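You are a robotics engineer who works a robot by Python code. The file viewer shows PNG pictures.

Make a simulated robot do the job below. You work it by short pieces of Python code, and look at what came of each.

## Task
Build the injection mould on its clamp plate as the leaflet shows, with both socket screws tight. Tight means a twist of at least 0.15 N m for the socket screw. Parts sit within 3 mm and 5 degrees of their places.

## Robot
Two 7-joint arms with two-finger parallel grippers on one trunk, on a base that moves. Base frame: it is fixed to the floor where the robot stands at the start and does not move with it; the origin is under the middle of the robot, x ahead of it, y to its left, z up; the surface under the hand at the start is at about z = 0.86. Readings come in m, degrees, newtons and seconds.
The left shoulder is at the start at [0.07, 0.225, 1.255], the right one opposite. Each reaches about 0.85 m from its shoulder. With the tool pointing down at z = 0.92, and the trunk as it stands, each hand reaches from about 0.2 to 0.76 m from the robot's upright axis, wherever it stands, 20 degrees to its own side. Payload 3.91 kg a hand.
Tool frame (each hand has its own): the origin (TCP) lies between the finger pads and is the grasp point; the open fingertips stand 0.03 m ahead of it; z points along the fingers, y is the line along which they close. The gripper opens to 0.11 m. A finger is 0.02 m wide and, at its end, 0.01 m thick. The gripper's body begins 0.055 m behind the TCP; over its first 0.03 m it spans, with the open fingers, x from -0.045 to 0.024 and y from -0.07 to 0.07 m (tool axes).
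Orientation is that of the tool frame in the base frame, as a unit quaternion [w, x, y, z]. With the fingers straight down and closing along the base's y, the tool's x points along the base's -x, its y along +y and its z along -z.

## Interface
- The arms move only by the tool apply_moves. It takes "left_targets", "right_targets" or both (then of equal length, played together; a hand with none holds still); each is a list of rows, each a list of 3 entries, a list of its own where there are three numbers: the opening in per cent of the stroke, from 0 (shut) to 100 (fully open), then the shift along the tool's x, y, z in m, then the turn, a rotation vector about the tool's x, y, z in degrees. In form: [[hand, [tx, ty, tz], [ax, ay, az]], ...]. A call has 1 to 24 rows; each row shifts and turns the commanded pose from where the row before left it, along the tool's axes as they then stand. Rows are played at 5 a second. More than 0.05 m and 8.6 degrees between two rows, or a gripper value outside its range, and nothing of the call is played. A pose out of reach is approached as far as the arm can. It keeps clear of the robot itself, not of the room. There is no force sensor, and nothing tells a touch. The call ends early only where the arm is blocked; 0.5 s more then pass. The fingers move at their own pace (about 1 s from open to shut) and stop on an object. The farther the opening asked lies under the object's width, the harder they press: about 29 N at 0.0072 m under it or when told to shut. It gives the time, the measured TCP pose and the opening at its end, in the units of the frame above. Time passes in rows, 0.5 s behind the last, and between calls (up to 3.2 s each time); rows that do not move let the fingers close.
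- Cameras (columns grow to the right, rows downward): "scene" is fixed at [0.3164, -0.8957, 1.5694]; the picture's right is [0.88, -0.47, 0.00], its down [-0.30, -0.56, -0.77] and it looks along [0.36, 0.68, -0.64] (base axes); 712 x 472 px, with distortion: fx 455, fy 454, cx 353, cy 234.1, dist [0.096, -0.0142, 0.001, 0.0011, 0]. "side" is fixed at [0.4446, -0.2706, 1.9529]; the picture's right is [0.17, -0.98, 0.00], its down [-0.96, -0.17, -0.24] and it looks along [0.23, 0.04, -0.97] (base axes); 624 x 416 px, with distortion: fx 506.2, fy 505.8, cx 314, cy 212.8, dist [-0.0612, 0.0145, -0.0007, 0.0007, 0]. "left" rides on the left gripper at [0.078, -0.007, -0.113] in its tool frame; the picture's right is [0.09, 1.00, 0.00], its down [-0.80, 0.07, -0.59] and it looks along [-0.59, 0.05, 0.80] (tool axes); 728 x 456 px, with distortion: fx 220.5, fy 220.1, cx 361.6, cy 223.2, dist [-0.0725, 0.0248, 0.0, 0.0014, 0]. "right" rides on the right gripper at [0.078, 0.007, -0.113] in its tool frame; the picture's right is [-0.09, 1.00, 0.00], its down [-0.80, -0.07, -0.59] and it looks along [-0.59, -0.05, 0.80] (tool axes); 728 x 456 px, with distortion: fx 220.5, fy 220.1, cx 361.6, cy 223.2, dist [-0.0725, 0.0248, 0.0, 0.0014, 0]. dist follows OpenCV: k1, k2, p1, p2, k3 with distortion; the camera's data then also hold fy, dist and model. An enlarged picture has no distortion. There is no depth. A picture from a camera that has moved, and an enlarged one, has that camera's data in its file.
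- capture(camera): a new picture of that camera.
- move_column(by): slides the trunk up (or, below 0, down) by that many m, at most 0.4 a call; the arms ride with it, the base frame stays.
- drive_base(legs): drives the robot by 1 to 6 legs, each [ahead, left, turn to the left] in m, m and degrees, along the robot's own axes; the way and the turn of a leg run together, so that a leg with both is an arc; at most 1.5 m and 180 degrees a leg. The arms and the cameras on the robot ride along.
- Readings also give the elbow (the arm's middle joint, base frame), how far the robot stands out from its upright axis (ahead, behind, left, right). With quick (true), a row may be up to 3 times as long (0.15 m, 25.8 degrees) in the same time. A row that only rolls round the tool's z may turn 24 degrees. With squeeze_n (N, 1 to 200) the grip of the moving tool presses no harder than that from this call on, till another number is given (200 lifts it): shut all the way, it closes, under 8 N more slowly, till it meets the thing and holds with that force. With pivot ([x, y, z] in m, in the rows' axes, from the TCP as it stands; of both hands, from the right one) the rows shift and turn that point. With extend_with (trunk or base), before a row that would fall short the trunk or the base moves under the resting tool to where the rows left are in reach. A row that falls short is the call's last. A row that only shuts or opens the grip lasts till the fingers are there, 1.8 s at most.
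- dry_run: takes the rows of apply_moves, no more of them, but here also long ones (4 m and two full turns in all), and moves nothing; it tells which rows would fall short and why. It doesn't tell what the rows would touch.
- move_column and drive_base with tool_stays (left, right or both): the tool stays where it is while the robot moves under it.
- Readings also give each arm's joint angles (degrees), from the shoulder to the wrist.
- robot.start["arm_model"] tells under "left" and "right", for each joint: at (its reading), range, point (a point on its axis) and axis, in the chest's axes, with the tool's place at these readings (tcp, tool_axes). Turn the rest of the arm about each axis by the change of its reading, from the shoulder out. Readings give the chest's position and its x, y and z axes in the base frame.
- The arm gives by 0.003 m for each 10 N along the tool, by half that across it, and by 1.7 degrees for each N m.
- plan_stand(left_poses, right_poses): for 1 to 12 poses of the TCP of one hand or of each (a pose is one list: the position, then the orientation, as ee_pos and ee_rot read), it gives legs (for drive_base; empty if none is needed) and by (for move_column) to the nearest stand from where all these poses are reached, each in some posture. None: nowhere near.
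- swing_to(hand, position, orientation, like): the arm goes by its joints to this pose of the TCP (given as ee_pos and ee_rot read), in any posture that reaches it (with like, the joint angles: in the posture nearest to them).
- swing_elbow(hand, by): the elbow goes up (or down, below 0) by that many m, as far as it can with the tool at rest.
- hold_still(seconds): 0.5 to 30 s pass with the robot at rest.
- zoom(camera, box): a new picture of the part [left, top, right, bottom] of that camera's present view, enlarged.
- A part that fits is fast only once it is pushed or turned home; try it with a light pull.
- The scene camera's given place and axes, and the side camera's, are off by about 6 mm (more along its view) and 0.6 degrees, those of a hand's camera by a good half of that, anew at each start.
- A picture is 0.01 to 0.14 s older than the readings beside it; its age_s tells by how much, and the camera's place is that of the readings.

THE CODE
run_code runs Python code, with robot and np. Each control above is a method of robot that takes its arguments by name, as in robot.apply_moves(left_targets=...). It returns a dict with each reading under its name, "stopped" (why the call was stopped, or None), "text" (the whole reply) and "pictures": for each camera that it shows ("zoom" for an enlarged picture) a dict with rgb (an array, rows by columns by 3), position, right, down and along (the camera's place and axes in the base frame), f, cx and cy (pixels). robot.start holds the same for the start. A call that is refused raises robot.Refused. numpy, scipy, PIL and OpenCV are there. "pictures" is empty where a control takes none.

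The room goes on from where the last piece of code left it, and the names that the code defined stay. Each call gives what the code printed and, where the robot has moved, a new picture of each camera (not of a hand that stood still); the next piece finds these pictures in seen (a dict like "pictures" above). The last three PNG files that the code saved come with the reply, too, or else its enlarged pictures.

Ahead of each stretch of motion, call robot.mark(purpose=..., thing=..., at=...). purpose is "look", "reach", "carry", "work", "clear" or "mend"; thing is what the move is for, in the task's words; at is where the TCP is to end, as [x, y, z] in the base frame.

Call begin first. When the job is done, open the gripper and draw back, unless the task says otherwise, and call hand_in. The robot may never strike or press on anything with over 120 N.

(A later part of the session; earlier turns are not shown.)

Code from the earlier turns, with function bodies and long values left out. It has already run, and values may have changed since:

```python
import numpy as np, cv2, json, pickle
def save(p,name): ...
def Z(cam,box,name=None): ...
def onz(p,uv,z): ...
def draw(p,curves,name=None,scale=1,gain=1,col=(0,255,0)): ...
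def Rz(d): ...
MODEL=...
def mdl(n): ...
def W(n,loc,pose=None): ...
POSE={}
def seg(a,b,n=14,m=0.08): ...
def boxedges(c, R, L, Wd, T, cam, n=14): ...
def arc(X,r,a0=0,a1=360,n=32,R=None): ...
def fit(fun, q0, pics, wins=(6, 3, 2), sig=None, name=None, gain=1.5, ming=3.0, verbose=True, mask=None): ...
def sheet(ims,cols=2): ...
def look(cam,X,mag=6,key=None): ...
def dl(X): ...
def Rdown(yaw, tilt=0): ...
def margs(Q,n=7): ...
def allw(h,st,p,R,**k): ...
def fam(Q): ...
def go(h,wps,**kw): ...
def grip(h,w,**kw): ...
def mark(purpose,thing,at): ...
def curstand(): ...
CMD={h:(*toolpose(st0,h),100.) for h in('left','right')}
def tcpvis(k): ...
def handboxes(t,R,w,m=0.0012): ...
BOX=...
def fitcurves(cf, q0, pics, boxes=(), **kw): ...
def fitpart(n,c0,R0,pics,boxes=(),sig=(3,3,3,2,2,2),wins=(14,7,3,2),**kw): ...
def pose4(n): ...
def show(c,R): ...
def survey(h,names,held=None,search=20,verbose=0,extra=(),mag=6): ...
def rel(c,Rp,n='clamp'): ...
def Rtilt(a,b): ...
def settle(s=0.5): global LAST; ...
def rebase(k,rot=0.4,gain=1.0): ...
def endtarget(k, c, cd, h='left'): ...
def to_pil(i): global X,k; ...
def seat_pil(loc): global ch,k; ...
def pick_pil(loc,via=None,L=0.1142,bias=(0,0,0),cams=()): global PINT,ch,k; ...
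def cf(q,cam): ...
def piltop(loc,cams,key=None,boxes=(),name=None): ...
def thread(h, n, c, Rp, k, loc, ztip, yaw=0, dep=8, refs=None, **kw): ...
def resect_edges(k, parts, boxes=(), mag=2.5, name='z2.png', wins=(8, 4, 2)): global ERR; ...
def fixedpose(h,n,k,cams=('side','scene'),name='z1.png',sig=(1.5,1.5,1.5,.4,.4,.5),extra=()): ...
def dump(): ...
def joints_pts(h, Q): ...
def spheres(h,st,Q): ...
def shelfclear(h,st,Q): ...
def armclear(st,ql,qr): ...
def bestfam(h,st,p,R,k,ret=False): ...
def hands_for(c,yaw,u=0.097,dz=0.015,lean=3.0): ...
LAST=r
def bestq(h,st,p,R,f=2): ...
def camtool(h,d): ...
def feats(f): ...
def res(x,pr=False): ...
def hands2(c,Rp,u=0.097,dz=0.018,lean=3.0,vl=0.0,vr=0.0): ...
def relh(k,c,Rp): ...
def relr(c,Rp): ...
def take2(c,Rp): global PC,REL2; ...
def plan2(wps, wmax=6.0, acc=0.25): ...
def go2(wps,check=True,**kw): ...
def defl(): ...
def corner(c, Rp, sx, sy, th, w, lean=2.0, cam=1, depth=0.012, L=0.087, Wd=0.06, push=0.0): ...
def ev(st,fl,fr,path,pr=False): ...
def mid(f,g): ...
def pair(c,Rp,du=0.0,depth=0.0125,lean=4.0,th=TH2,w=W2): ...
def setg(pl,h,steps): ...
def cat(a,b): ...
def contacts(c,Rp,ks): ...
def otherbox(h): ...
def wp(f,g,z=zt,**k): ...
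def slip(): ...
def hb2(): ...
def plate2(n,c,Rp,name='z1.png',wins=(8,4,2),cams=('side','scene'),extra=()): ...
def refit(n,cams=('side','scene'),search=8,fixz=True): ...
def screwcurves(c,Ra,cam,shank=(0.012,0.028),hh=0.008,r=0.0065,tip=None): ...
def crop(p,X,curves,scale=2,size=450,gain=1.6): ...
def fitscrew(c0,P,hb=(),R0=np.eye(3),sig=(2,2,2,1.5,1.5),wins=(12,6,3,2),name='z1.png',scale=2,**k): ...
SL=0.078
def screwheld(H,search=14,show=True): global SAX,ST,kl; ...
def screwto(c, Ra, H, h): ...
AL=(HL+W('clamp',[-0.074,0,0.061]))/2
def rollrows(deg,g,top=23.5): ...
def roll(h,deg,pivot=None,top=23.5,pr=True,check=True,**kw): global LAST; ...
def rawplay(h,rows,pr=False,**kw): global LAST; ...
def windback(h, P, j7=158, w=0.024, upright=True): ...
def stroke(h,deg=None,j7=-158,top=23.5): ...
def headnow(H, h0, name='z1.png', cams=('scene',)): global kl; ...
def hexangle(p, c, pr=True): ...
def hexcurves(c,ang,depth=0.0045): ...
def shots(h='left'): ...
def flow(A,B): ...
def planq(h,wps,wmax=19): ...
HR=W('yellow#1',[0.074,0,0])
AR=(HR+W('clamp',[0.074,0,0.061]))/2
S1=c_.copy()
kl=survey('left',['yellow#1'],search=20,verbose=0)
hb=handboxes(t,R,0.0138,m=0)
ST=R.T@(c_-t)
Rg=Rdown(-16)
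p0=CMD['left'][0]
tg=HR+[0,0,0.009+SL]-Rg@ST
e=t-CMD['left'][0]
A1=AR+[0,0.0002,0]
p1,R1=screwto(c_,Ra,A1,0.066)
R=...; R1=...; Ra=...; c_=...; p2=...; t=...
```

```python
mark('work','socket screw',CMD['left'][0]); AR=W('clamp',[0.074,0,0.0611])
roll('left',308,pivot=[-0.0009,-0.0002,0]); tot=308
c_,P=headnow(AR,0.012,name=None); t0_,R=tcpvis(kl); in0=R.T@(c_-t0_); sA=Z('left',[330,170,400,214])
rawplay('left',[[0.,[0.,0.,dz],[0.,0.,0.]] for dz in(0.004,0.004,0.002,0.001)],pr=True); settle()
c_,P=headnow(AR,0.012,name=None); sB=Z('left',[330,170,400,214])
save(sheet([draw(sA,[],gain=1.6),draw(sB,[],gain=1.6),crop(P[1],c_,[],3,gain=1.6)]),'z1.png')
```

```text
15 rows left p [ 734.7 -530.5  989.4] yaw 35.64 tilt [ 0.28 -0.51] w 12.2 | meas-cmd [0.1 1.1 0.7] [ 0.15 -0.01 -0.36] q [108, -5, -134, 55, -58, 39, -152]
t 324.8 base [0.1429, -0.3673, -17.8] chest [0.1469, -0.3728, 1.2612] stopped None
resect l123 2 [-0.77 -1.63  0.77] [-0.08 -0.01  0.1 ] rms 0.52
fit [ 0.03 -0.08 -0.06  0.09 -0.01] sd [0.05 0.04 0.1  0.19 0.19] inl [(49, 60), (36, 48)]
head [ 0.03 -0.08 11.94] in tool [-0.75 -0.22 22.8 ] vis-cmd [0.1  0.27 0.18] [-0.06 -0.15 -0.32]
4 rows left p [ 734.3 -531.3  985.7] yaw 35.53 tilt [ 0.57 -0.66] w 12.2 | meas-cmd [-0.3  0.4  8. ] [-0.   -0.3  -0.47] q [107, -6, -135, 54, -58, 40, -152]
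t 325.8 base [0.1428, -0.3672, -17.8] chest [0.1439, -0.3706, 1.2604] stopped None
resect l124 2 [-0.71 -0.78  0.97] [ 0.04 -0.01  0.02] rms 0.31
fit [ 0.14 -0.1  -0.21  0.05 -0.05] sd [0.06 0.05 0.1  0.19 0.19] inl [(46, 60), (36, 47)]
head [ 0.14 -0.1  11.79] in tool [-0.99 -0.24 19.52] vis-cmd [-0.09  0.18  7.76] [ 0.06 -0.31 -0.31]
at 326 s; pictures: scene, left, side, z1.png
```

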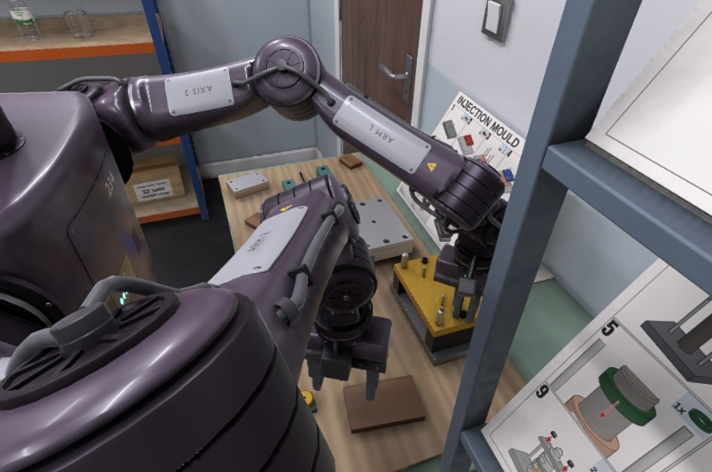

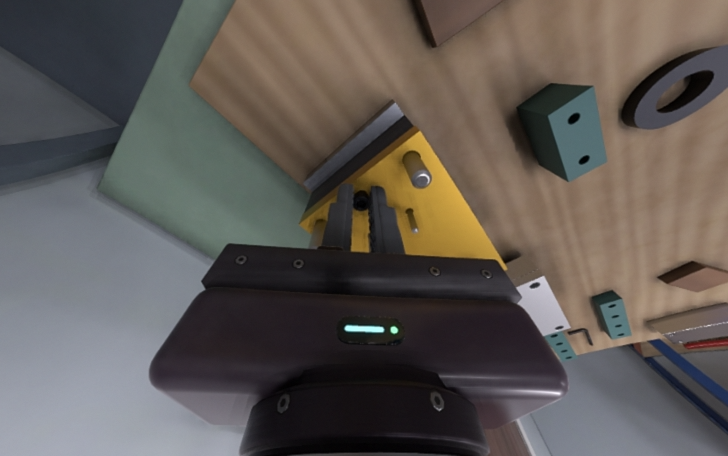

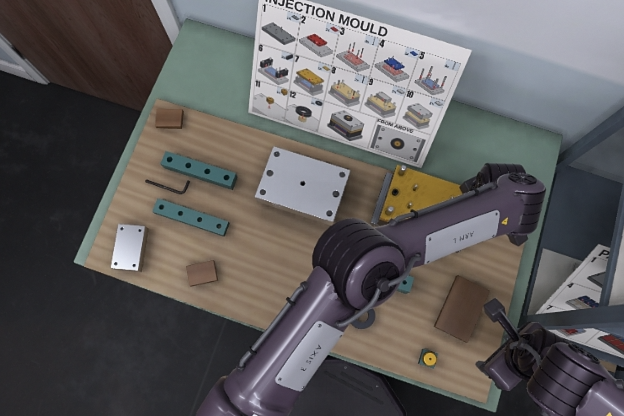

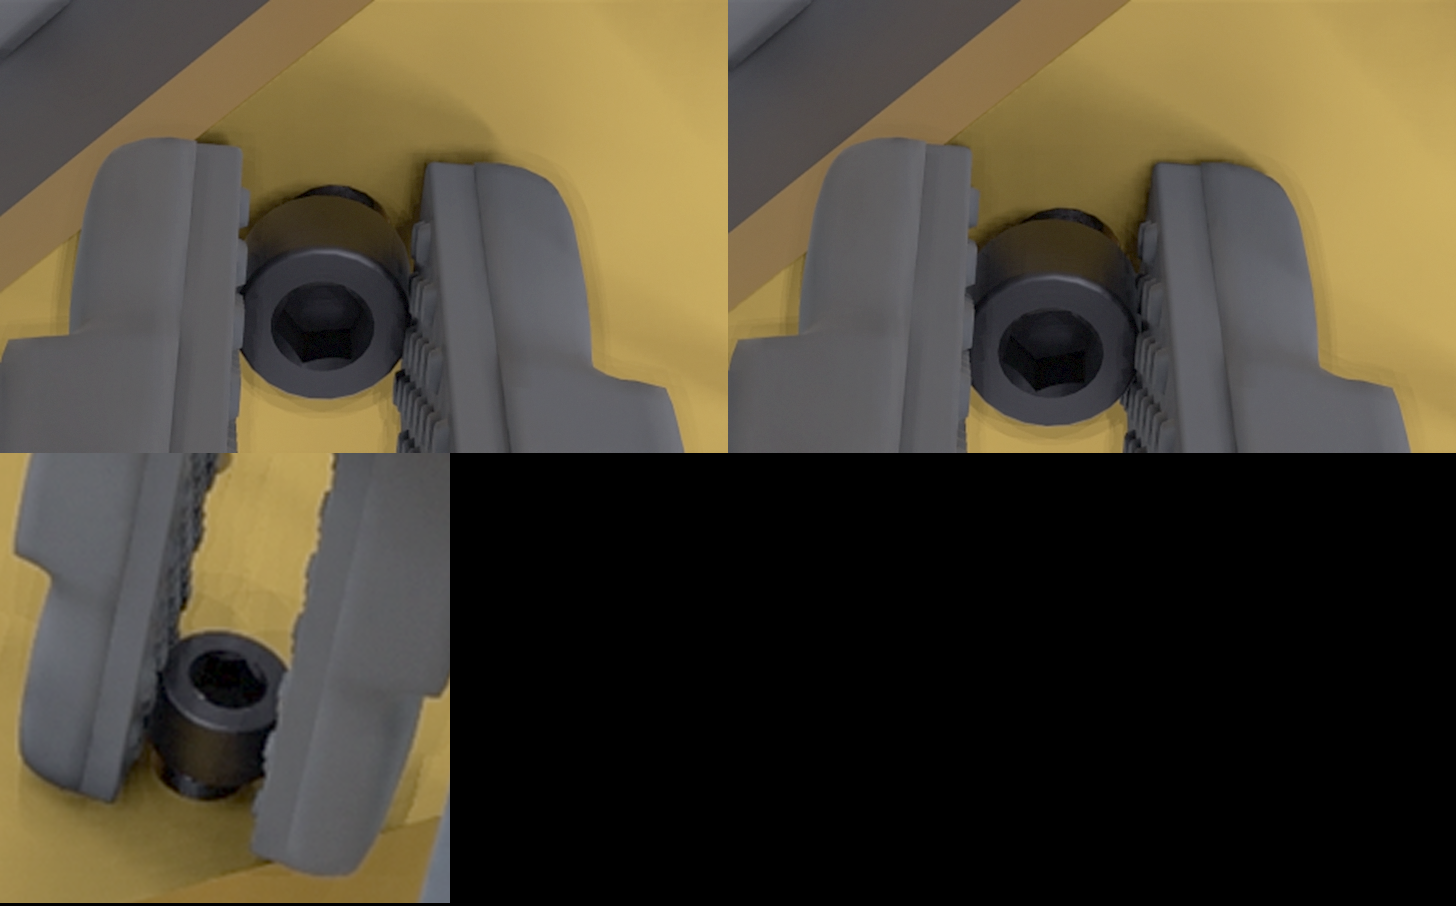

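```python
rawplay('left',[[0.,[0.,0.,-0.004],[0.,0.,0.]],[0.,[0.,0.,-0.004],[0.,0.,0.]]])
hgt=AR[2]+0.0119; ax=AR[:2]+[0.0001,-0.0002]
windback('left',np.r_[ax,hgt+0.0255],j7=160); c_,P=headnow(AR,0.0119,name=None)
rawplay('left',[[0.,[0.,0.,0.],[0.,0.,0.]]]+[[0.,[0.,0.,dz],[0.,0.,0.]] for dz in(0.003,0.003,0.002,0.001)],pr=True); settle()
c_,P=headnow(AR,0.0119,name=None)
K0=np.array([0.722,0.11,0.874])
save(sheet([draw(look('side',K0,6),[],gain=1.5),draw(look('scene',K0,6),[],gain=1.5)]),'z1.png')
```

```text
17 rows left p [ 735.1 -530.8  990.3] yaw -11.82 tilt [0.14 0.22] w 23.7 | meas-cmd [-0.5  0.7 -1.2] [ 0.22 -0.14  0.28] q [100, -4, -118, 44, -76, 27, 145]
t 331.4 base [0.1428, -0.3673, -17.8] chest [0.1476, -0.3721, 1.2565] stopped None
resect l125 7 [-0.2  -0.59  0.41] [ 0.09  0.09 -0.01] rms 0.13
fit [ 0.09 -0.17  0.08  0.12  0.1 ] sd [0.04 0.02 0.06 0.2  0.18] inl [(47, 60), (21, 25)]
head [ 0.09 -0.17 11.98] in tool [-0.92  0.65 24.46] vis-cmd [-1.05 -0.56 -0.97] [ 0.32 -0.01  0.21]
5 rows left p [ 735.8 -530.9  990.6] yaw -12.29 tilt [ 0.09 -0.24] w 11.9 | meas-cmd [0.2 0.6 8.1] [-0.24 -0.09 -0.18] q [100, -4, -118, 43, -76, 28, 145]
t 333.3 base [0.1428, -0.3672, -17.8] chest [0.1447, -0.3712, 1.2572] stopped None
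resect l126 6 [ 0.36 -1.28  0.87] [-0.    0.05 -0.02] rms 0.11
fit [ 0.11 -0.17  0.08  0.08 -0.05] sd [0.06 0.02 0.09 0.2  0.19] inl [(46, 60), (12, 16)]
head [ 0.11 -0.17 11.98] in tool [-1.12 -0.15 24.86] vis-cmd [-1.08  0.51  8.43] [-0.2  -0.05 -0.17]
at 334 s; pictures: scene, left, side, z1.png
```

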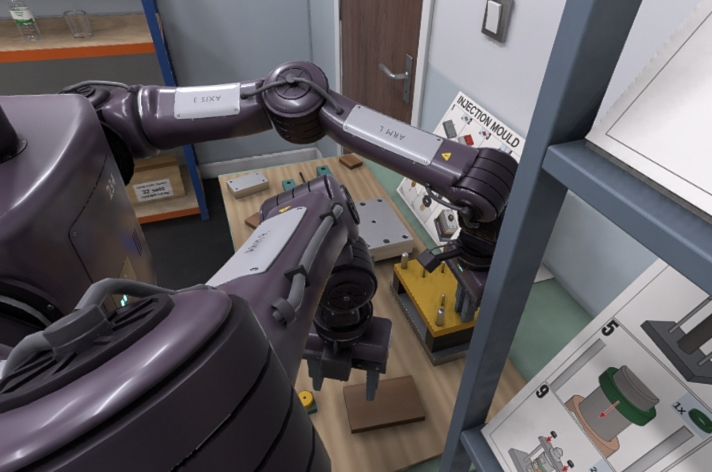

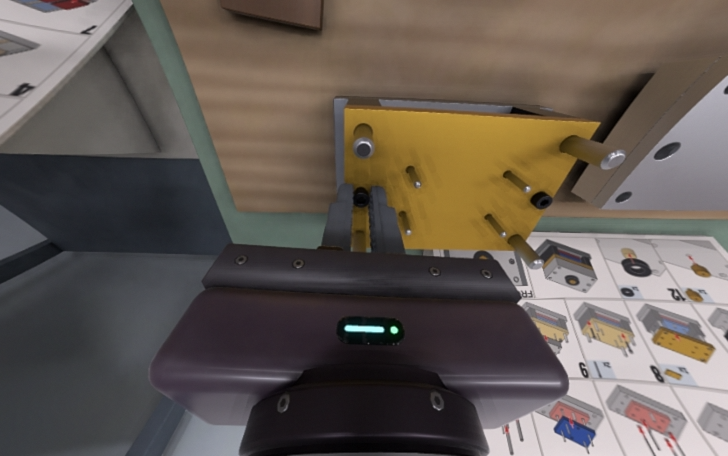

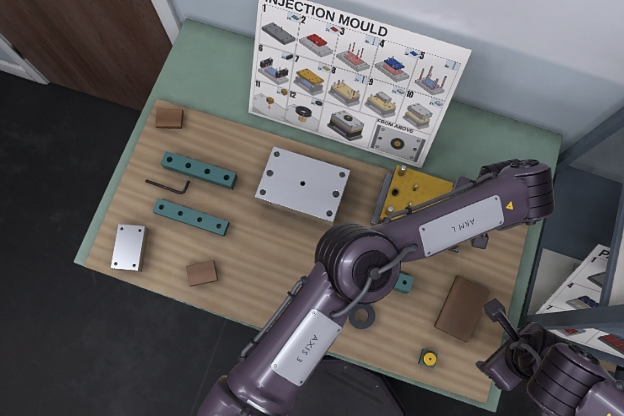

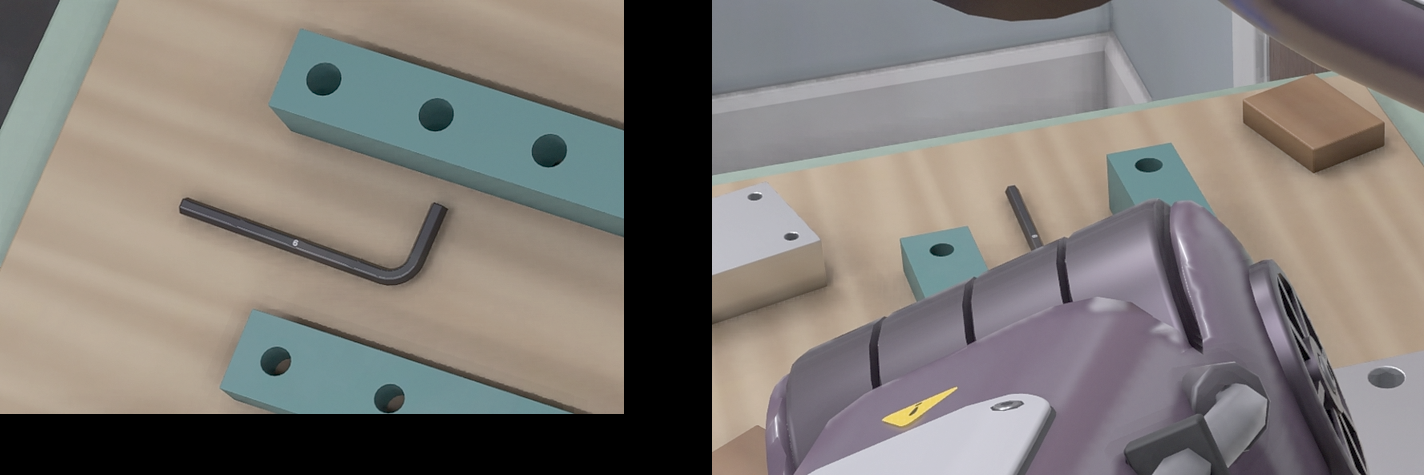

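```python
rawplay('left',[[0.,[0.,0.,-0.004],[0.,0.,0.]],[0.,[0.,0.,-0.004],[0.,0.,0.]]]+rollrows(308,0.),pr=True); tot+=308; hgt=AR[2]+0.0119-0.00107
ax=AR[:2]+[0.0008,-0.0002]
for i in range(2):
    windback('left',np.r_[ax,hgt+0.0238],j7=162,upright=False)
    d=stroke('left',j7=-163); tot+=d; hgt-=d/360*0.00125
windback('left',np.r_[ax,hgt+0.0238],j7=162,upright=False)
c_,P=headnow(AR,hgt-AR[2]); print(tot,(hgt-AR[2])*1e3); a0=hexangle(P[0],c_)
```

```text
17 rows left p [ 736.  -531.1  990.1] yaw 40.13 tilt [ 0.25 -0.03] w 11.9 | meas-cmd [ 0.4  0.4 -0.4] [-0.03 -0.25  0.24] q [108, -6, -136, 54, -58, 41, -147]
t 338.2 base [0.1428, -0.3672, -17.8] chest [0.147, -0.3715, 1.26] stopped None
17 rows left p [ 735.4 -532.6  988.5] yaw -10.78 tilt [0.03 0.34] w 24.1 | meas-cmd [-0.9 -1.1 -0.3] [ 0.34 -0.03  0.02] q [100, -5, -118, 43, -77, 27, 146]
t 343.3 base [0.1428, -0.3673, -17.8] chest [0.1485, -0.3719, 1.2574] stopped None
16 rows left p [ 736.  -530.6  985.9] yaw 40.35 tilt [0.11 0.04] w 12.3 | meas-cmd [-0.3  0.9 -2.9] [ 0.04 -0.11  0.05] q [107, -6, -136, 54, -58, 41, -147]
t 347.3 base [0.1428, -0.3673, -17.8] chest [0.1481, -0.3726, 1.2599] stopped None
17 rows left p [ 736.7 -531.8  986.2] yaw -10.33 tilt [-0.25 -0.21] w 24.3 | meas-cmd [ 0.4 -0.3 -1.5] [-0.21  0.25  0.28] q [100, -5, -119, 44, -76, 28, 147]
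t 351.7 base [0.1428, -0.3673, -17.8] chest [0.1479, -0.372, 1.2584] stopped None
16 rows left p [ 735.9 -530.6  984.6] yaw 39.26 tilt [-0.11 -0.04] w 11.9 | meas-cmd [-0.4  0.9 -3.1] [-0.04  0.11 -0.23] q [106, -6, -134, 53, -60, 40, -150]
t 356.2 base [0.1428, -0.3673, -17.8] chest [0.1479, -0.3726, 1.2613] stopped None
17 rows left p [ 736.7 -530.8  985.7] yaw -8.15 tilt [0.02 0.23] w 24.3 | meas-cmd [ 0.4  0.7 -0.9] [ 0.23 -0.02  0.16] q [99, -5, -118, 42, -76, 26, 148]
t 360.5 base [0.1428, -0.3673, -17.8] chest [0.148, -0.3726, 1.2627] stopped None
resect l127 7 [-0.5  -0.33  0.03] [ 0.05  0.06 -0.16] rms 0.08
fit [ 0.06 -0.17 -0.    0.13  0.03] sd [0.04 0.02 0.06 0.19 0.18] inl [(54, 60), (28, 31)]
head [ 0.06 -0.17  8.68] in tool [ 0.5  -0.01 24.08] vis-cmd [-0.24 -0.18  0.28] [0.35 0.   0.04]
1234.8 8.681388888888918
flat at 27.0 deg, amp 57.9
at 361 s; pictures: scene, left, side, z1.png
```

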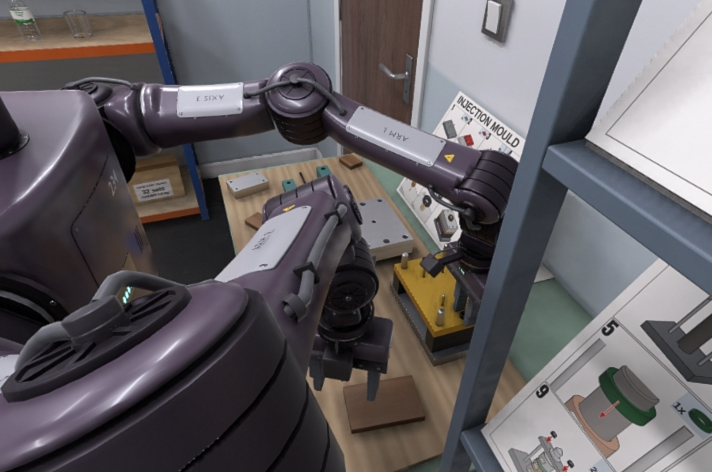

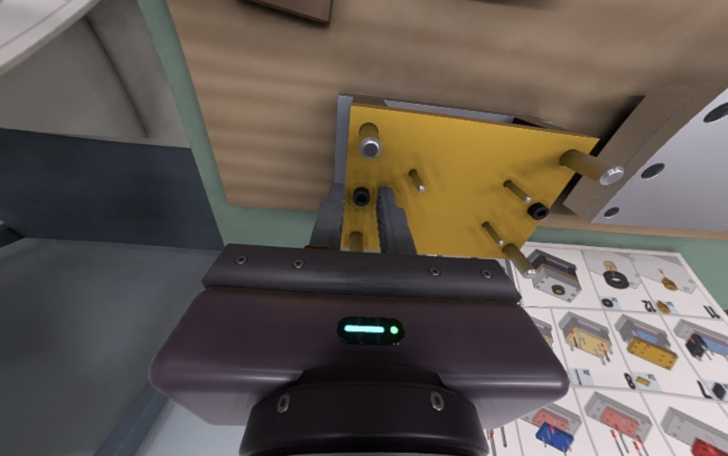

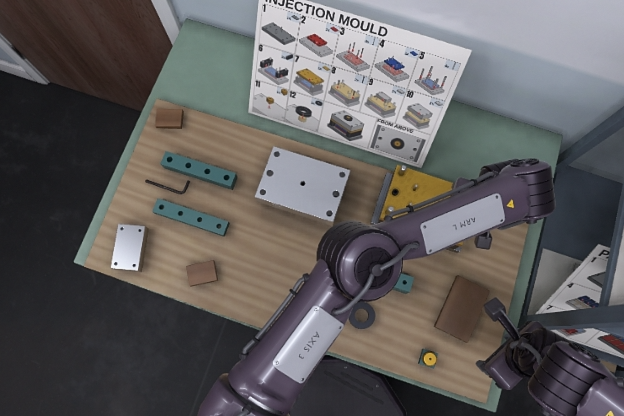

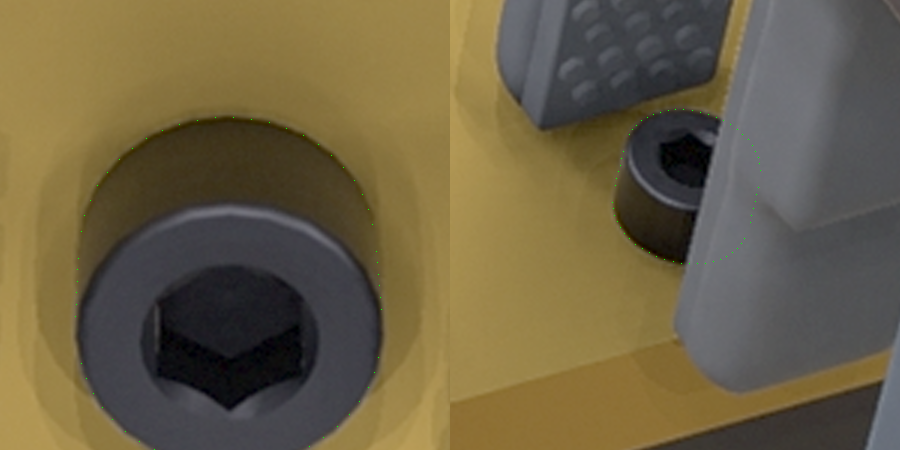

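```python
d=stroke('left',deg=300,top=21); tot+=d
c_,P=headnow(AR,0.008,name=None); a1=hexangle(P[0],c_)
print('hand turned',d,'screw turned (mod 60)',(a0-a1)%60)
save(sheet([crop(P[0],c_,hexcurves(c_,a1),4,gain=2.2),crop(P[1],c_,[],4,gain=2)],cols=3),'z1.png')
pk=look('side',K0,6); save(draw(pk,[],gain=1.5,scale=2),'z2.png')
```

```text
17 rows left p [ 735.7 -532.4  986.8] yaw 51.85 tilt [-0.1   0.21] w 12.1 | meas-cmd [-0.6 -0.9  0.2] [0.21 0.1  0.15] q [106, -6, -132, 51, -63, 39, -140]
t 365.3 base [0.1428, -0.3673, -17.8] chest [0.1472, -0.3723, 1.2583] stopped None
resect l128 2 [-0.22 -0.48  0.29] [-0.05 -0.    0.  ] rms 0.04
fit [ 0.06 -0.1  -0.08  0.05  0.06] sd [0.04 0.05 0.08 0.19 0.19] inl [(53, 60), (42, 45)]
head [ 0.06 -0.1   7.92] in tool [-0.72 -0.15 24.61] vis-cmd [-1.27 -0.42  0.04] [0.11 0.06 0.06]
flat at 42.0 deg, amp 36.4
hand turned 300 screw turned (mod 60) 45.048436120085924
at 365 s; pictures: scene, left, side, z1.png, z2.png
```

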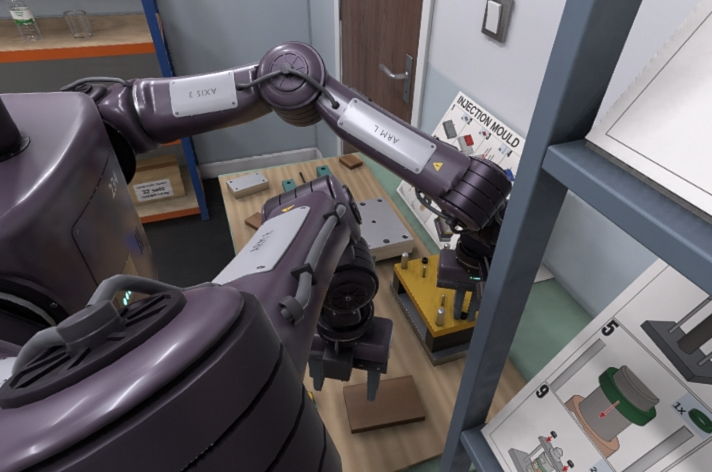

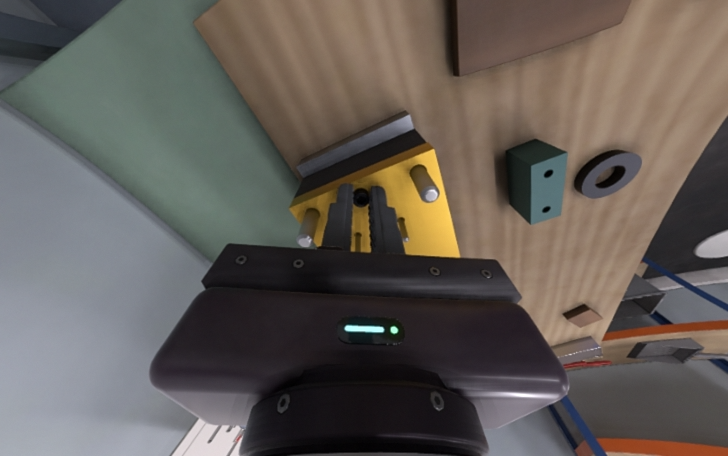

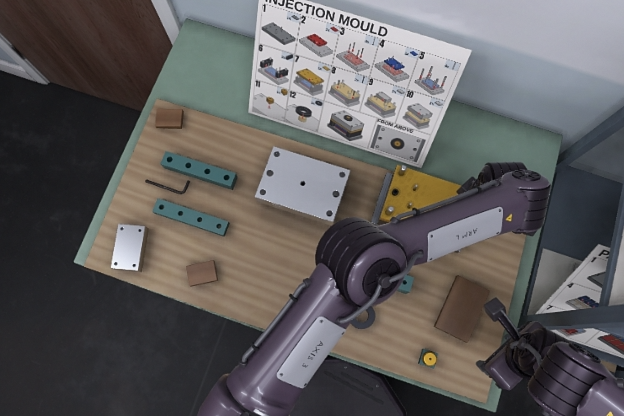

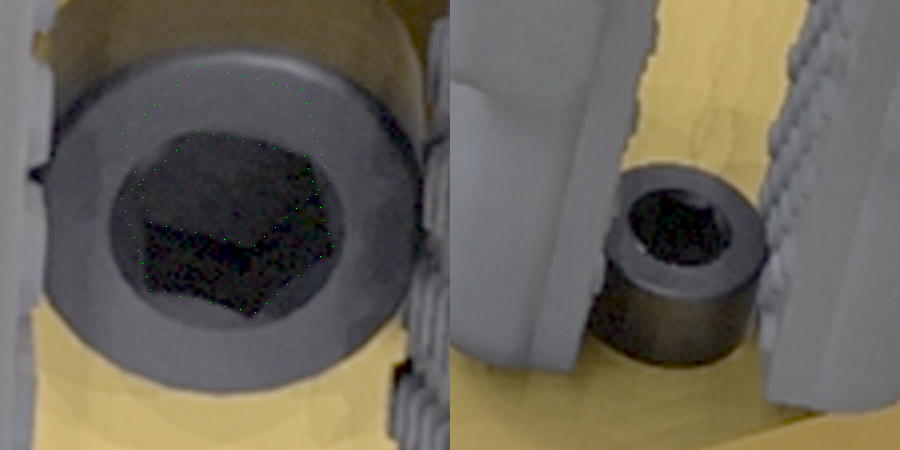

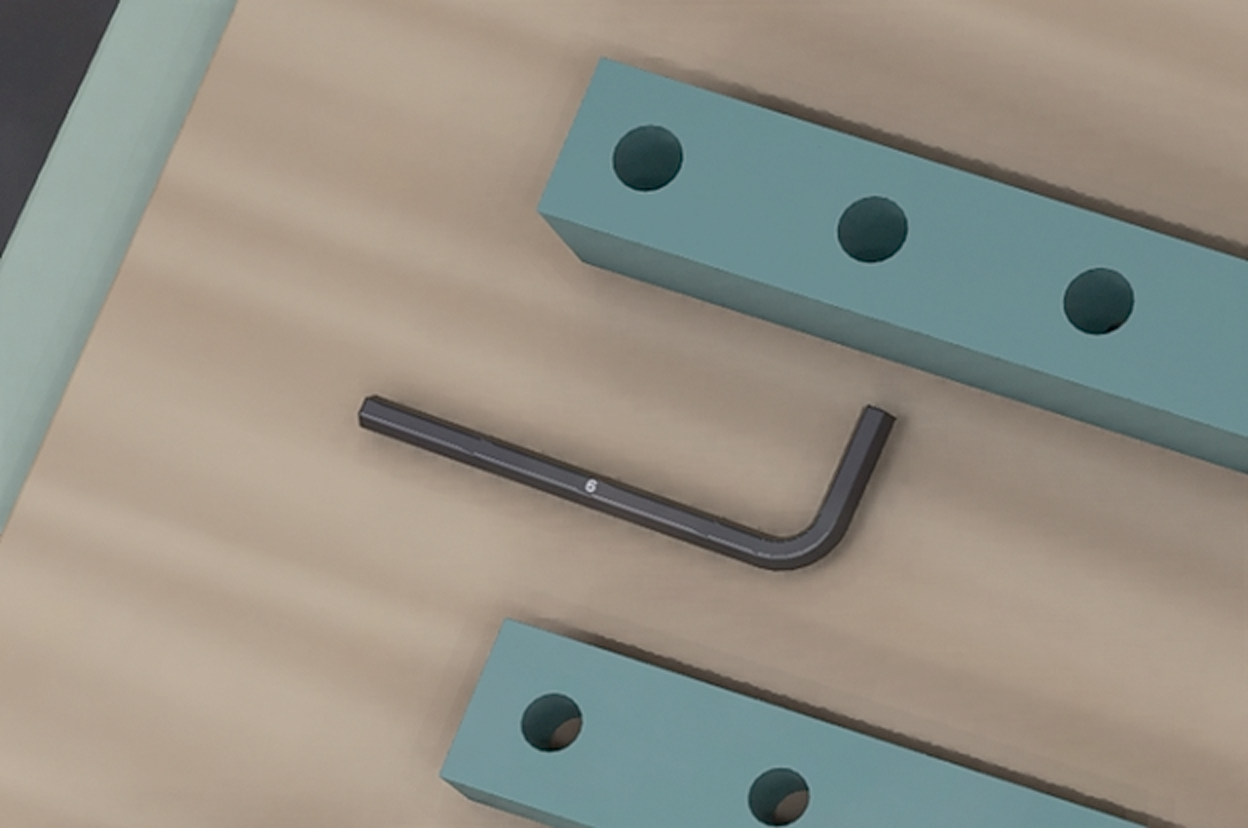

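```python
def keycurves(O,Rk,cam,L=0.0905,S=0.0325,rb=0.009,af=0.006,ends=True):
    # O: where the two legs' axes cross; Rk: x along the long leg to its end, y along the short leg to its end; silhouette edges
    rc=af/np.sqrt(3); ang=np.radians(60*np.arange(6)); hx=np.c_[rc*np.cos(ang),rc*np.sin(ang)]; o=Rk.T@(np.asarray(cam)-O); C=[]
    for ax,oth,Ln in((0,1,L),(1,0,S)):
        e=np.zeros(3); e[ax]=1; V=np.zeros((6,3)); V[:,oth]=hx[:,0]; V[:,2]=hx[:,1]; v=o-e*o[ax]; s=np.cross(e,v); dd=v[None]-V; th=(dd@s)/(dd@v)
        for i in(th.argmin(),th.argmax()): C.append(O+seg(V[i]+e*(rb+0.002),V[i]+e*(Ln-0.002),26 if ax==0 else 12,0)@Rk.T)
        if ends:
            f=(V@v); i,j=np.argsort(f)[:2] if o[ax]>Ln else np.argsort(-f)[:2]
            C.append(O+seg(V[i]+e*Ln,V[j]+e*Ln,5,0.15)@Rk.T)
    return C
zk=0.8713+0.003
A_,B_,C_=[onz(pk,np.array([uv])/2.,zk)[0] for uv in((366,411),(812,564),(880,412))]
print(np.round([A_,B_,C_],4),np.linalg.norm(A_-B_),np.linalg.norm(C_-B_))
yk=np.degrees(np.arctan2(*(A_-B_)[[1,0]]))
def Rkey(y): return Rz(y)@np.diag([1.,-1,-1])
f=lambda q,cam:keycurves(B_+np.r_[q[:2],0]/1e3,Rkey(yk+q[2]),cam,L=q[3]/1e3,S=q[4]/1e3,af=q[5]/1e3)
q=fitcurves(f,[0,0,0,np.linalg.norm(A_-B_)*1e3,np.linalg.norm(C_-B_)*1e3,6],[pk],wins=(5,3,2),sig=(2,2,2,2,2,.3))
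KO=B_+np.r_[q[:2],0]/1e3; KY=yk+q[2]; KL,KS=q[3]/1e3,q[4]/1e3; print(KO,KY,dl(KO),KL,KS)
save(draw(pk,f(q,pk['position']),gain=1.5,scale=2),'z1.png')
st=curstand()
def Rhor(fd,pitch=0):
    # fingers level, pointing fd degrees from the base's x; y up
    z=np.array([np.cos(np.radians(fd)),np.sin(np.radians(fd)),0]); y=np.array([0,0,1.]); return np.c_[np.cross(y,z),y,z]
for nm,H in(('left',AL),('right',AR)):
    print(nm)
    for fd in range(-137,60,15):
        R=Rhor(fd); p=H+[0,0,0.0035+KS]-R@[0.05,0,0.0275]; Q=allw('left',st,p,R); o=[]
        if len(Q):
            F=fam(Q); m=margs(Q)
            for k in range(4):
                if (F==k).any(): i=np.where(F==k)[0][m[F==k].argmax()]; o.append((k,round(m[i]),np.round(Q[i]).astype(int).tolist()))
        print('  ',fd,o)
R=Rdown(KY-360 if KY>180 else KY); p=KO+Rkey(KY)@[0.05,0,0]+[0,0,0.028]; Q=allw('left',st,p,R); F=fam(Q); m=margs(Q)
for k in range(4):
    if (F==k).any(): i=np.where(F==k)[0][m[F==k].argmax()]; print('pick',k,round(m[i]),np.round(Q[i]))
```

```text
[[0.7143 0.1589 0.8743]
 [0.6996 0.0687 0.8743]
 [0.7309 0.0631 0.8743]] 0.09141040326368284 0.031901334172194006
fit [-0.6   0.04 -0.53 91.7  32.69  5.83] sd [0.05 0.04 0.05 0.08 0.09 0.03] inl [(86, 86)]
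[0.6989 0.0688 0.8743] 80.19343037835412 [0.6813 0.1707] 0.09170186278934714 0.032693504474747954
left
   -137 []
   -122 [(1, 8, [54, 35, -82, 38, 54, 107, 24]), (2, 20, [68, 44, -100, 52, 0, 95, -30])]
   -107 [(1, 42, [53, 53, -71, 67, -40, 73, -60]), (2, 42, [65, 54, -104, 69, 32, 73, -6])]
   -92 [(1, 59, [29, 58, -47, 85, -24, 53, -47]), (2, 54, [56, 63, -93, 86, 18, 53, -20])]
   -77 [(1, 48, [3, 44, -13, 96, -36, 30, -57]), (2, 47, [57, 67, -100, 97, 28, 32, -20])]
   -62 [(1, 39, [-7, 20, 5, 105, -44, 8, -69]), (2, 39, [59, 66, -108, 105, 38, 11, -23])]
   -47 [(1, 34, [52, 61, -103, 110, 46, -9, -32]), (2, 35, [56, 60, -108, 109, 48, -10, -31])]
   -32 [(1, 34, [29, 50, -78, 110, 50, -20, -50]), (2, 20, [56, 49, -112, 108, 64, -29, -40])]
   -17 [(0, 10, [93, 13, -137, 103, -74, -97, 120]), (1, 37, [3, 22, -44, 107, 46, -15, -80]), (2, 0, [56, 35, -114, 101, 84, -46, -54])]
   -2 [(0, 16, [89, 20, -131, 101, -22, -99, 63]), (1, 26, [4, 4, -42, 97, 58, -9, -93])]
   13 [(0, 8, [80, 18, -123, 91, 0, -107, 37]), (1, 13, [11, -10, -38, 82, 70, -1, -97])]
   28 [(0, 1, [72, 13, -111, 77, 0, -114, 30]), (1, 0, [24, -22, -33, 59, 84, 4, -91])]
   43 []
   58 []
right
   -137 [(2, 4, [68, 9, -103, 14, 0, 111, -27])]
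   -122 [(2, 34, [68, 31, -98, 53, 0, 81, -27])]
   -107 [(1, 58, [53, 40, -71, 71, -26, 57, -47]), (2, 57, [55, 41, -77, 72, -18, 58, -42])]
   -92 [(1, 59, [35, 41, -52, 85, -24, 35, -48]), (2, 58, [56, 47, -89, 86, 10, 37, -26])]
   -77 [(1, 49, [13, 26, -24, 95, -34, 13, -63]), (2, 49, [58, 48, -98, 95, 24, 15, -25])]
   -62 [(1, 43, [52, 44, -96, 101, 32, -4, -32]), (2, 44, [55, 44, -100, 100, 34, -5, -30])]
   -47 [(1, 43, [41, 36, -86, 101, 40, -18, -46]), (2, 34, [57, 35, -107, 100, 50, -25, -35])]
   -32 [(0, 10, [76, 14, -135, 91, 74, -59, -29]), (1, 40, [19, 18, -63, 97, 44, -18, -72]), (2, 18, [55, 23, -108, 93, 66, -41, -46])]
   -17 [(0, 20, [88, -3, -127, 85, -58, -89, 95]), (1, 24, [19, 2, -61, 85, 60, -16, -83])]
   -2 [(0, 17, [80, 0, -123, 80, 0, -98, 35]), (1, 10, [23, -13, -59, 66, 74, -12, -86])]
   13 [(0, 11, [72, -6, -114, 63, 0, -104, 28])]
   28 [(0, 5, [66, -18, -108, 39, 0, -106, 25])]
   43 []
   58 []
pick 0 8 [  19.   23.   48.   77.    0. -107.   46.]
pick 1 19 [ -47.  123.  -15.   75.  -26.   35. -153.]
pick 2 4 [ 56.  80. -67.  61. -78.   0. 168.]
pick 3 25 [101.  28. 122.  68.  58.  22. -92.]
at 365 s; pictures: z1.png
```

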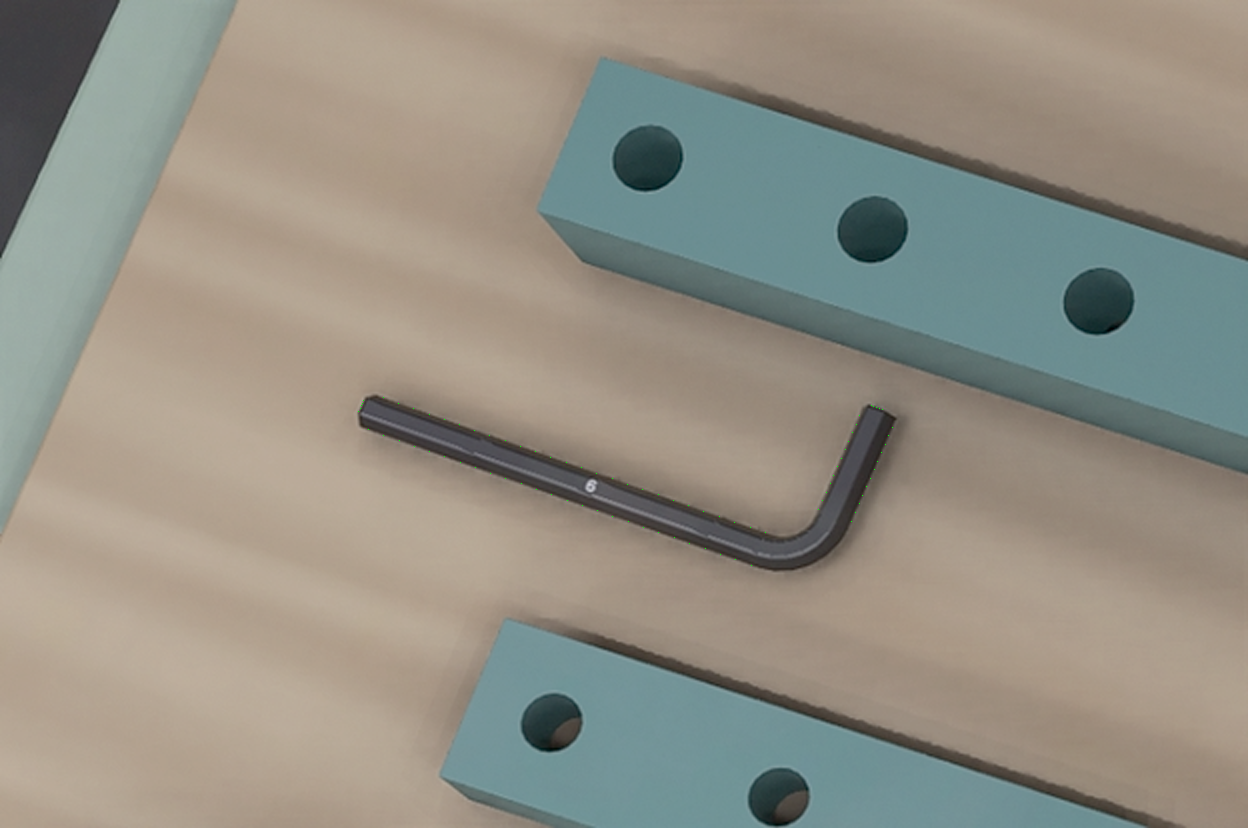

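```python
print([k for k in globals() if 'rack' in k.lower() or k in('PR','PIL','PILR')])
P1=look('side',np.array([0.755,0.04,0.91]),6); P2=look('scene',np.array([0.755,0.04,0.91]),6)
MODEL['prack']=[(x,0,0,6.6) for x in(-67.5,-22.5,22.5,67.5)]; BOX['prack']=(167,32,45)
c0=np.r_[np.mean([[0.744,-0.025],[0.752,0.020],[0.758,0.065],[0.764,0.108]],0),0.9163]
P3=look('side',c0+[0.01,0.04,0],6); P4=look('side',c0-[0.01,0.04,0],6)
c,Rp=fitpart('prack',c0,Rz(-98.4),[P3,P4,P2],sig=(3,3,5,.1,.1,1),name='z1.png'); print(show(c,Rp))
```

```text
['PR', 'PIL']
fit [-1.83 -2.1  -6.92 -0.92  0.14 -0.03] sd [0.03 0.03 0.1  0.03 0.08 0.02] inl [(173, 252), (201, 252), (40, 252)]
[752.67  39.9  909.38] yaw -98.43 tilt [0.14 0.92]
at 365 s; pictures: z1.png
```

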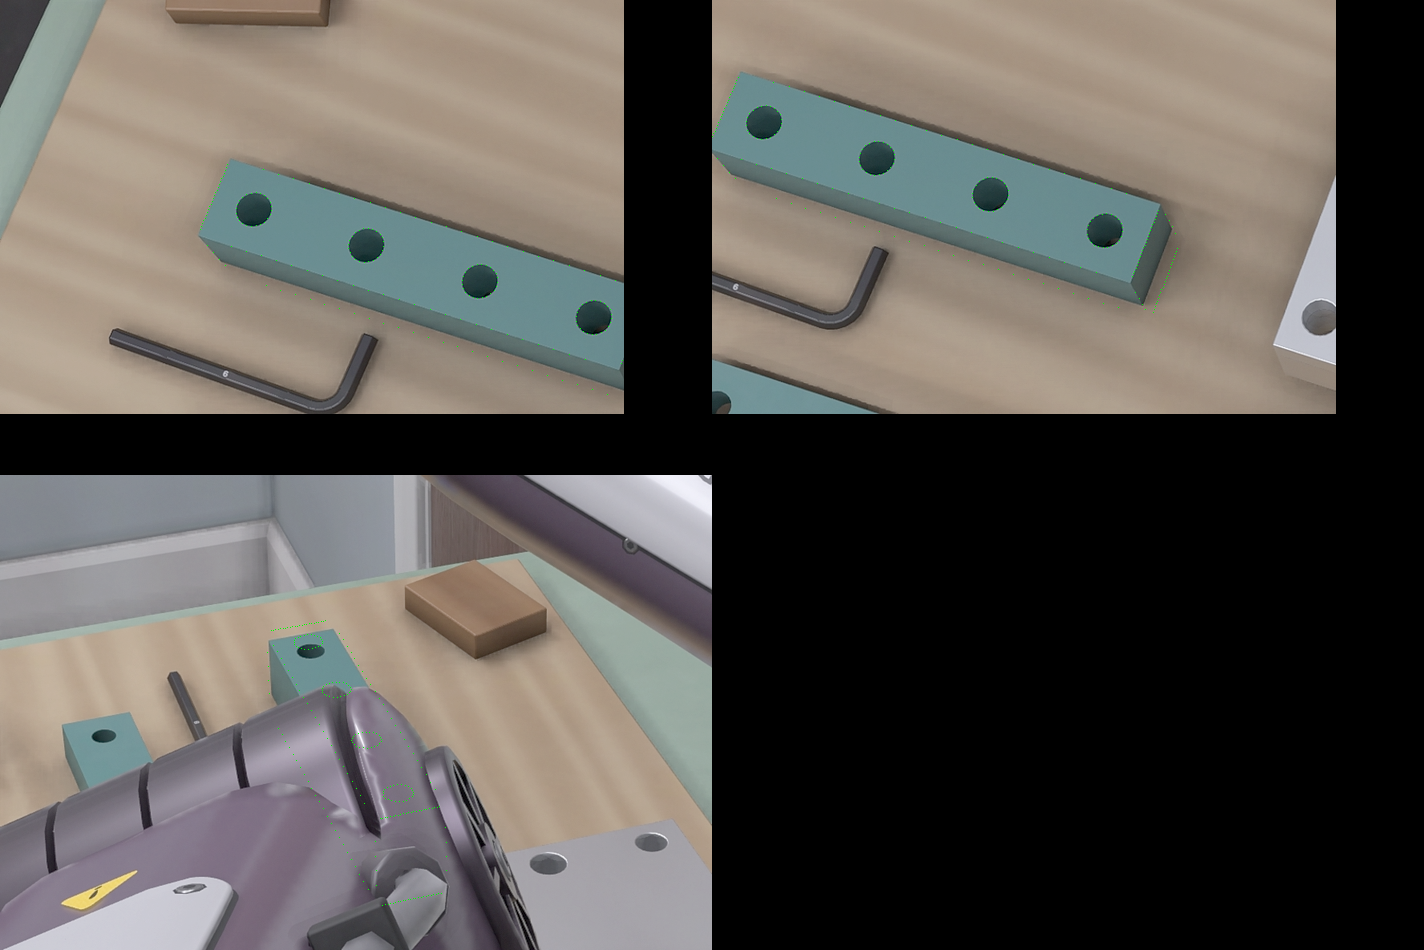

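```python
def cf(q,cam):
    c=np.r_[c00[:2]+q[:2]/1e3,0.8713+q[2]/1e3]; R=Rz(-98.4+q[3]); be=boxedges(c,R,0.1668,0.0318,q[2]/1e3,cam,n=24)
    return [a for (a,b),v in zip(be,visd[tuple(np.round(cam,3))]) if v]+[arc(c+R@h[:3],h[3],n=24) for h in mdl('prack')]
c00=np.array([0.7535,0.041,0.907]); visd={tuple(np.round(p['position'],3)):[b for a,b in boxedges(c00,Rz(-98.4),0.167,0.032,0.035,p['position'])] for p in(P3,P4,P2)}
armbox=(np.array([0.76,-0.02,0.9]),np.eye(3),np.array([0.05,0.1,0.03]))
q=fit(lambda q,p:cf(q,p['position']),[0,0,34,0],[P3,P4,P2],wins=(10,5,3,2),mask=lambda p,uv:(np.ones(len(uv),bool) if p['cam']=='side' else uv[:,1]<205),name='z1.png')
POSE['prack']=np.r_[c00[:2]+q[:2]/1e3,0.8713+q[2]/1e3,-98.4+q[3]]; BOX['prack']=(167,32,q[2]); print(POSE['prack'])
KYt=KY-180
for nm,p,yw in(('pick',KO+Rkey(KY)@[0.045,0,0]+[0,0,0.028],KYt),('hover',KO+Rkey(KY)@[0.045,0,0]+[0,0,0.09],KYt),('rack',W('prack',[0.06,0,0.03]),KYt),('mid',np.array([0.75,-0.15,1.04]),KYt),('L',AL+[0,0,0.07],-107.5),('R',AR+[0,0,0.07],-107.5)):
    ql,m=bestq('left',st,p,Rdown(yw)); print(nm,np.round(p,3),None if ql is None else np.round(ql),m)
```

```text
fit [ 1.49  1.17 30.21  0.21] sd [0.02 0.02 0.04 0.01] inl [(196, 252), (247, 252), (61, 252)]
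[  0.755    0.0422   0.9015 -98.1896]
pick [0.707 0.113 0.902] [ 107.   80. -131.   66.  -68.   13.   -4.] 15.571266001910004
hover [0.707 0.113 0.964] [ 120.   82. -132.   68.  -80.    8.   -7.] 4.0
rack [ 0.746 -0.017  0.932] [ 109.   69. -130.   76.  -70.   12.   15.] 14.0
mid [ 0.75 -0.15  1.04] [ 128.   53. -139.   88.  -74.   22.   37.] 8.298008540589791
L [ 0.758 -0.385  1.024] [ 115.   19. -130.   73.  -66.   31.   53.] 16.870400316390203
R [ 0.736 -0.531  1.024] [ 108.   -7. -130.   49.  -68.   41.   58.] 16.0
at 365 s; pictures: z1.png
```

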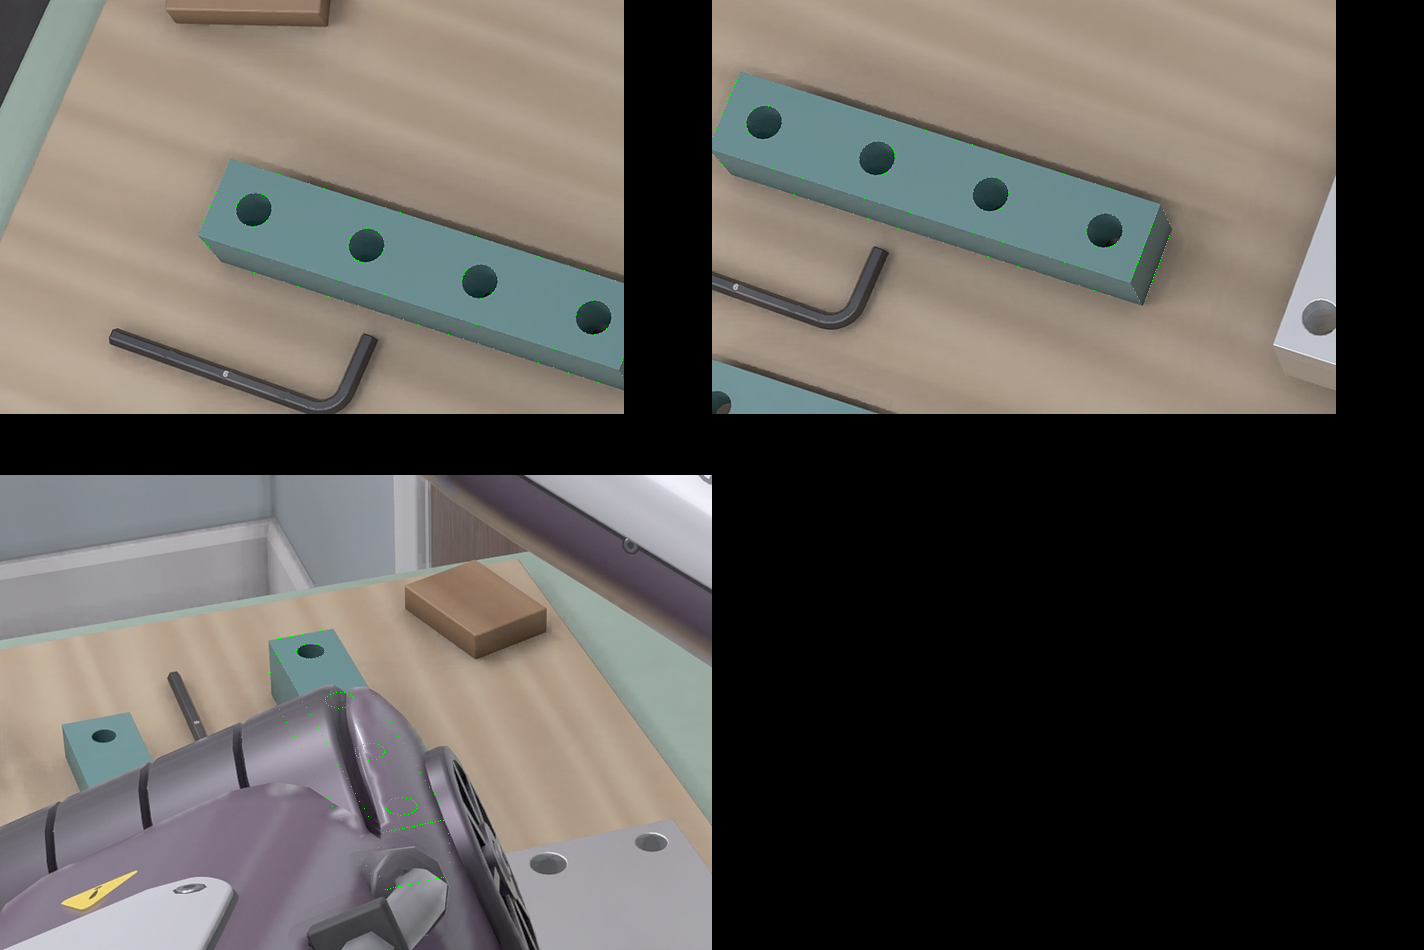

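```python
refit('top'); refit('core',cams=('side',))
KG=KO+Rkey(KY)@[0.045,0,0]
for zc in(1.26,1.29,1.32,1.35):
    s=(*st[:3],zc); o=[]
    for nm,p,yw in(('pick',KG+[0,0,0.028],KYt),('hover',KG+[0,0,0.08],KYt),('top',W('top',[0.08,-0.02,0.03]),KYt),('mid',np.array([0.72,-0.1,0.99]),KYt),('L',AL+[0,0,0.055],-107.5),('R',AR+[0,0,0.055],-107.5),('Rhi',AR+[0,0,0.10],-107.5),('core',POSE['core'][:3]+[0,0,0.015],-175),('corehi',POSE['core'][:3]+[0,0,0.06],-175),('cmid',np.array([0.65,-0.15,1.03]),-140)):
        ql,m=bestq('left',s,p,Rdown(yw)); o.append('%s %d'%(nm,m))
    qr,m=bestq('right',s,*CMD['right'][:2]); print(zc,o,'right',round(m),np.round(shelfclear('right',s,qr[None])*1e3))
```

```text
top 13 moved [ 0.05 -0.09 -0.    0.03] rms 0.15
core 4 moved [ 0.1  -0.1  -0.   -0.01] rms 0.02
1.26 ['pick 16', 'hover 6', 'top 18', 'mid 9', 'L 18', 'R 16', 'Rhi 14', 'core 22', 'corehi 16', 'cmid 4'] right 19 [87.]
1.29 ['pick 20', 'hover 12', 'top 20', 'mid 12', 'L 18', 'R 16', 'Rhi 16', 'core 26', 'corehi 20', 'cmid 7'] right 20 [87.]
1.32 ['pick 24', 'hover 16', 'top 22', 'mid 15', 'L 20', 'R 16', 'Rhi 16', 'core 32', 'corehi 24', 'cmid 10'] right 21 [87.]
1.35 ['pick 29', 'hover 22', 'top 23', 'mid 18', 'L 20', 'R 15', 'Rhi 16', 'core 36', 'corehi 30', 'cmid 13'] right 22 [80.]
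at 365 s; pictures: 2142_zoom.png, 2144_zoom.png, 2145_zoom.png
```

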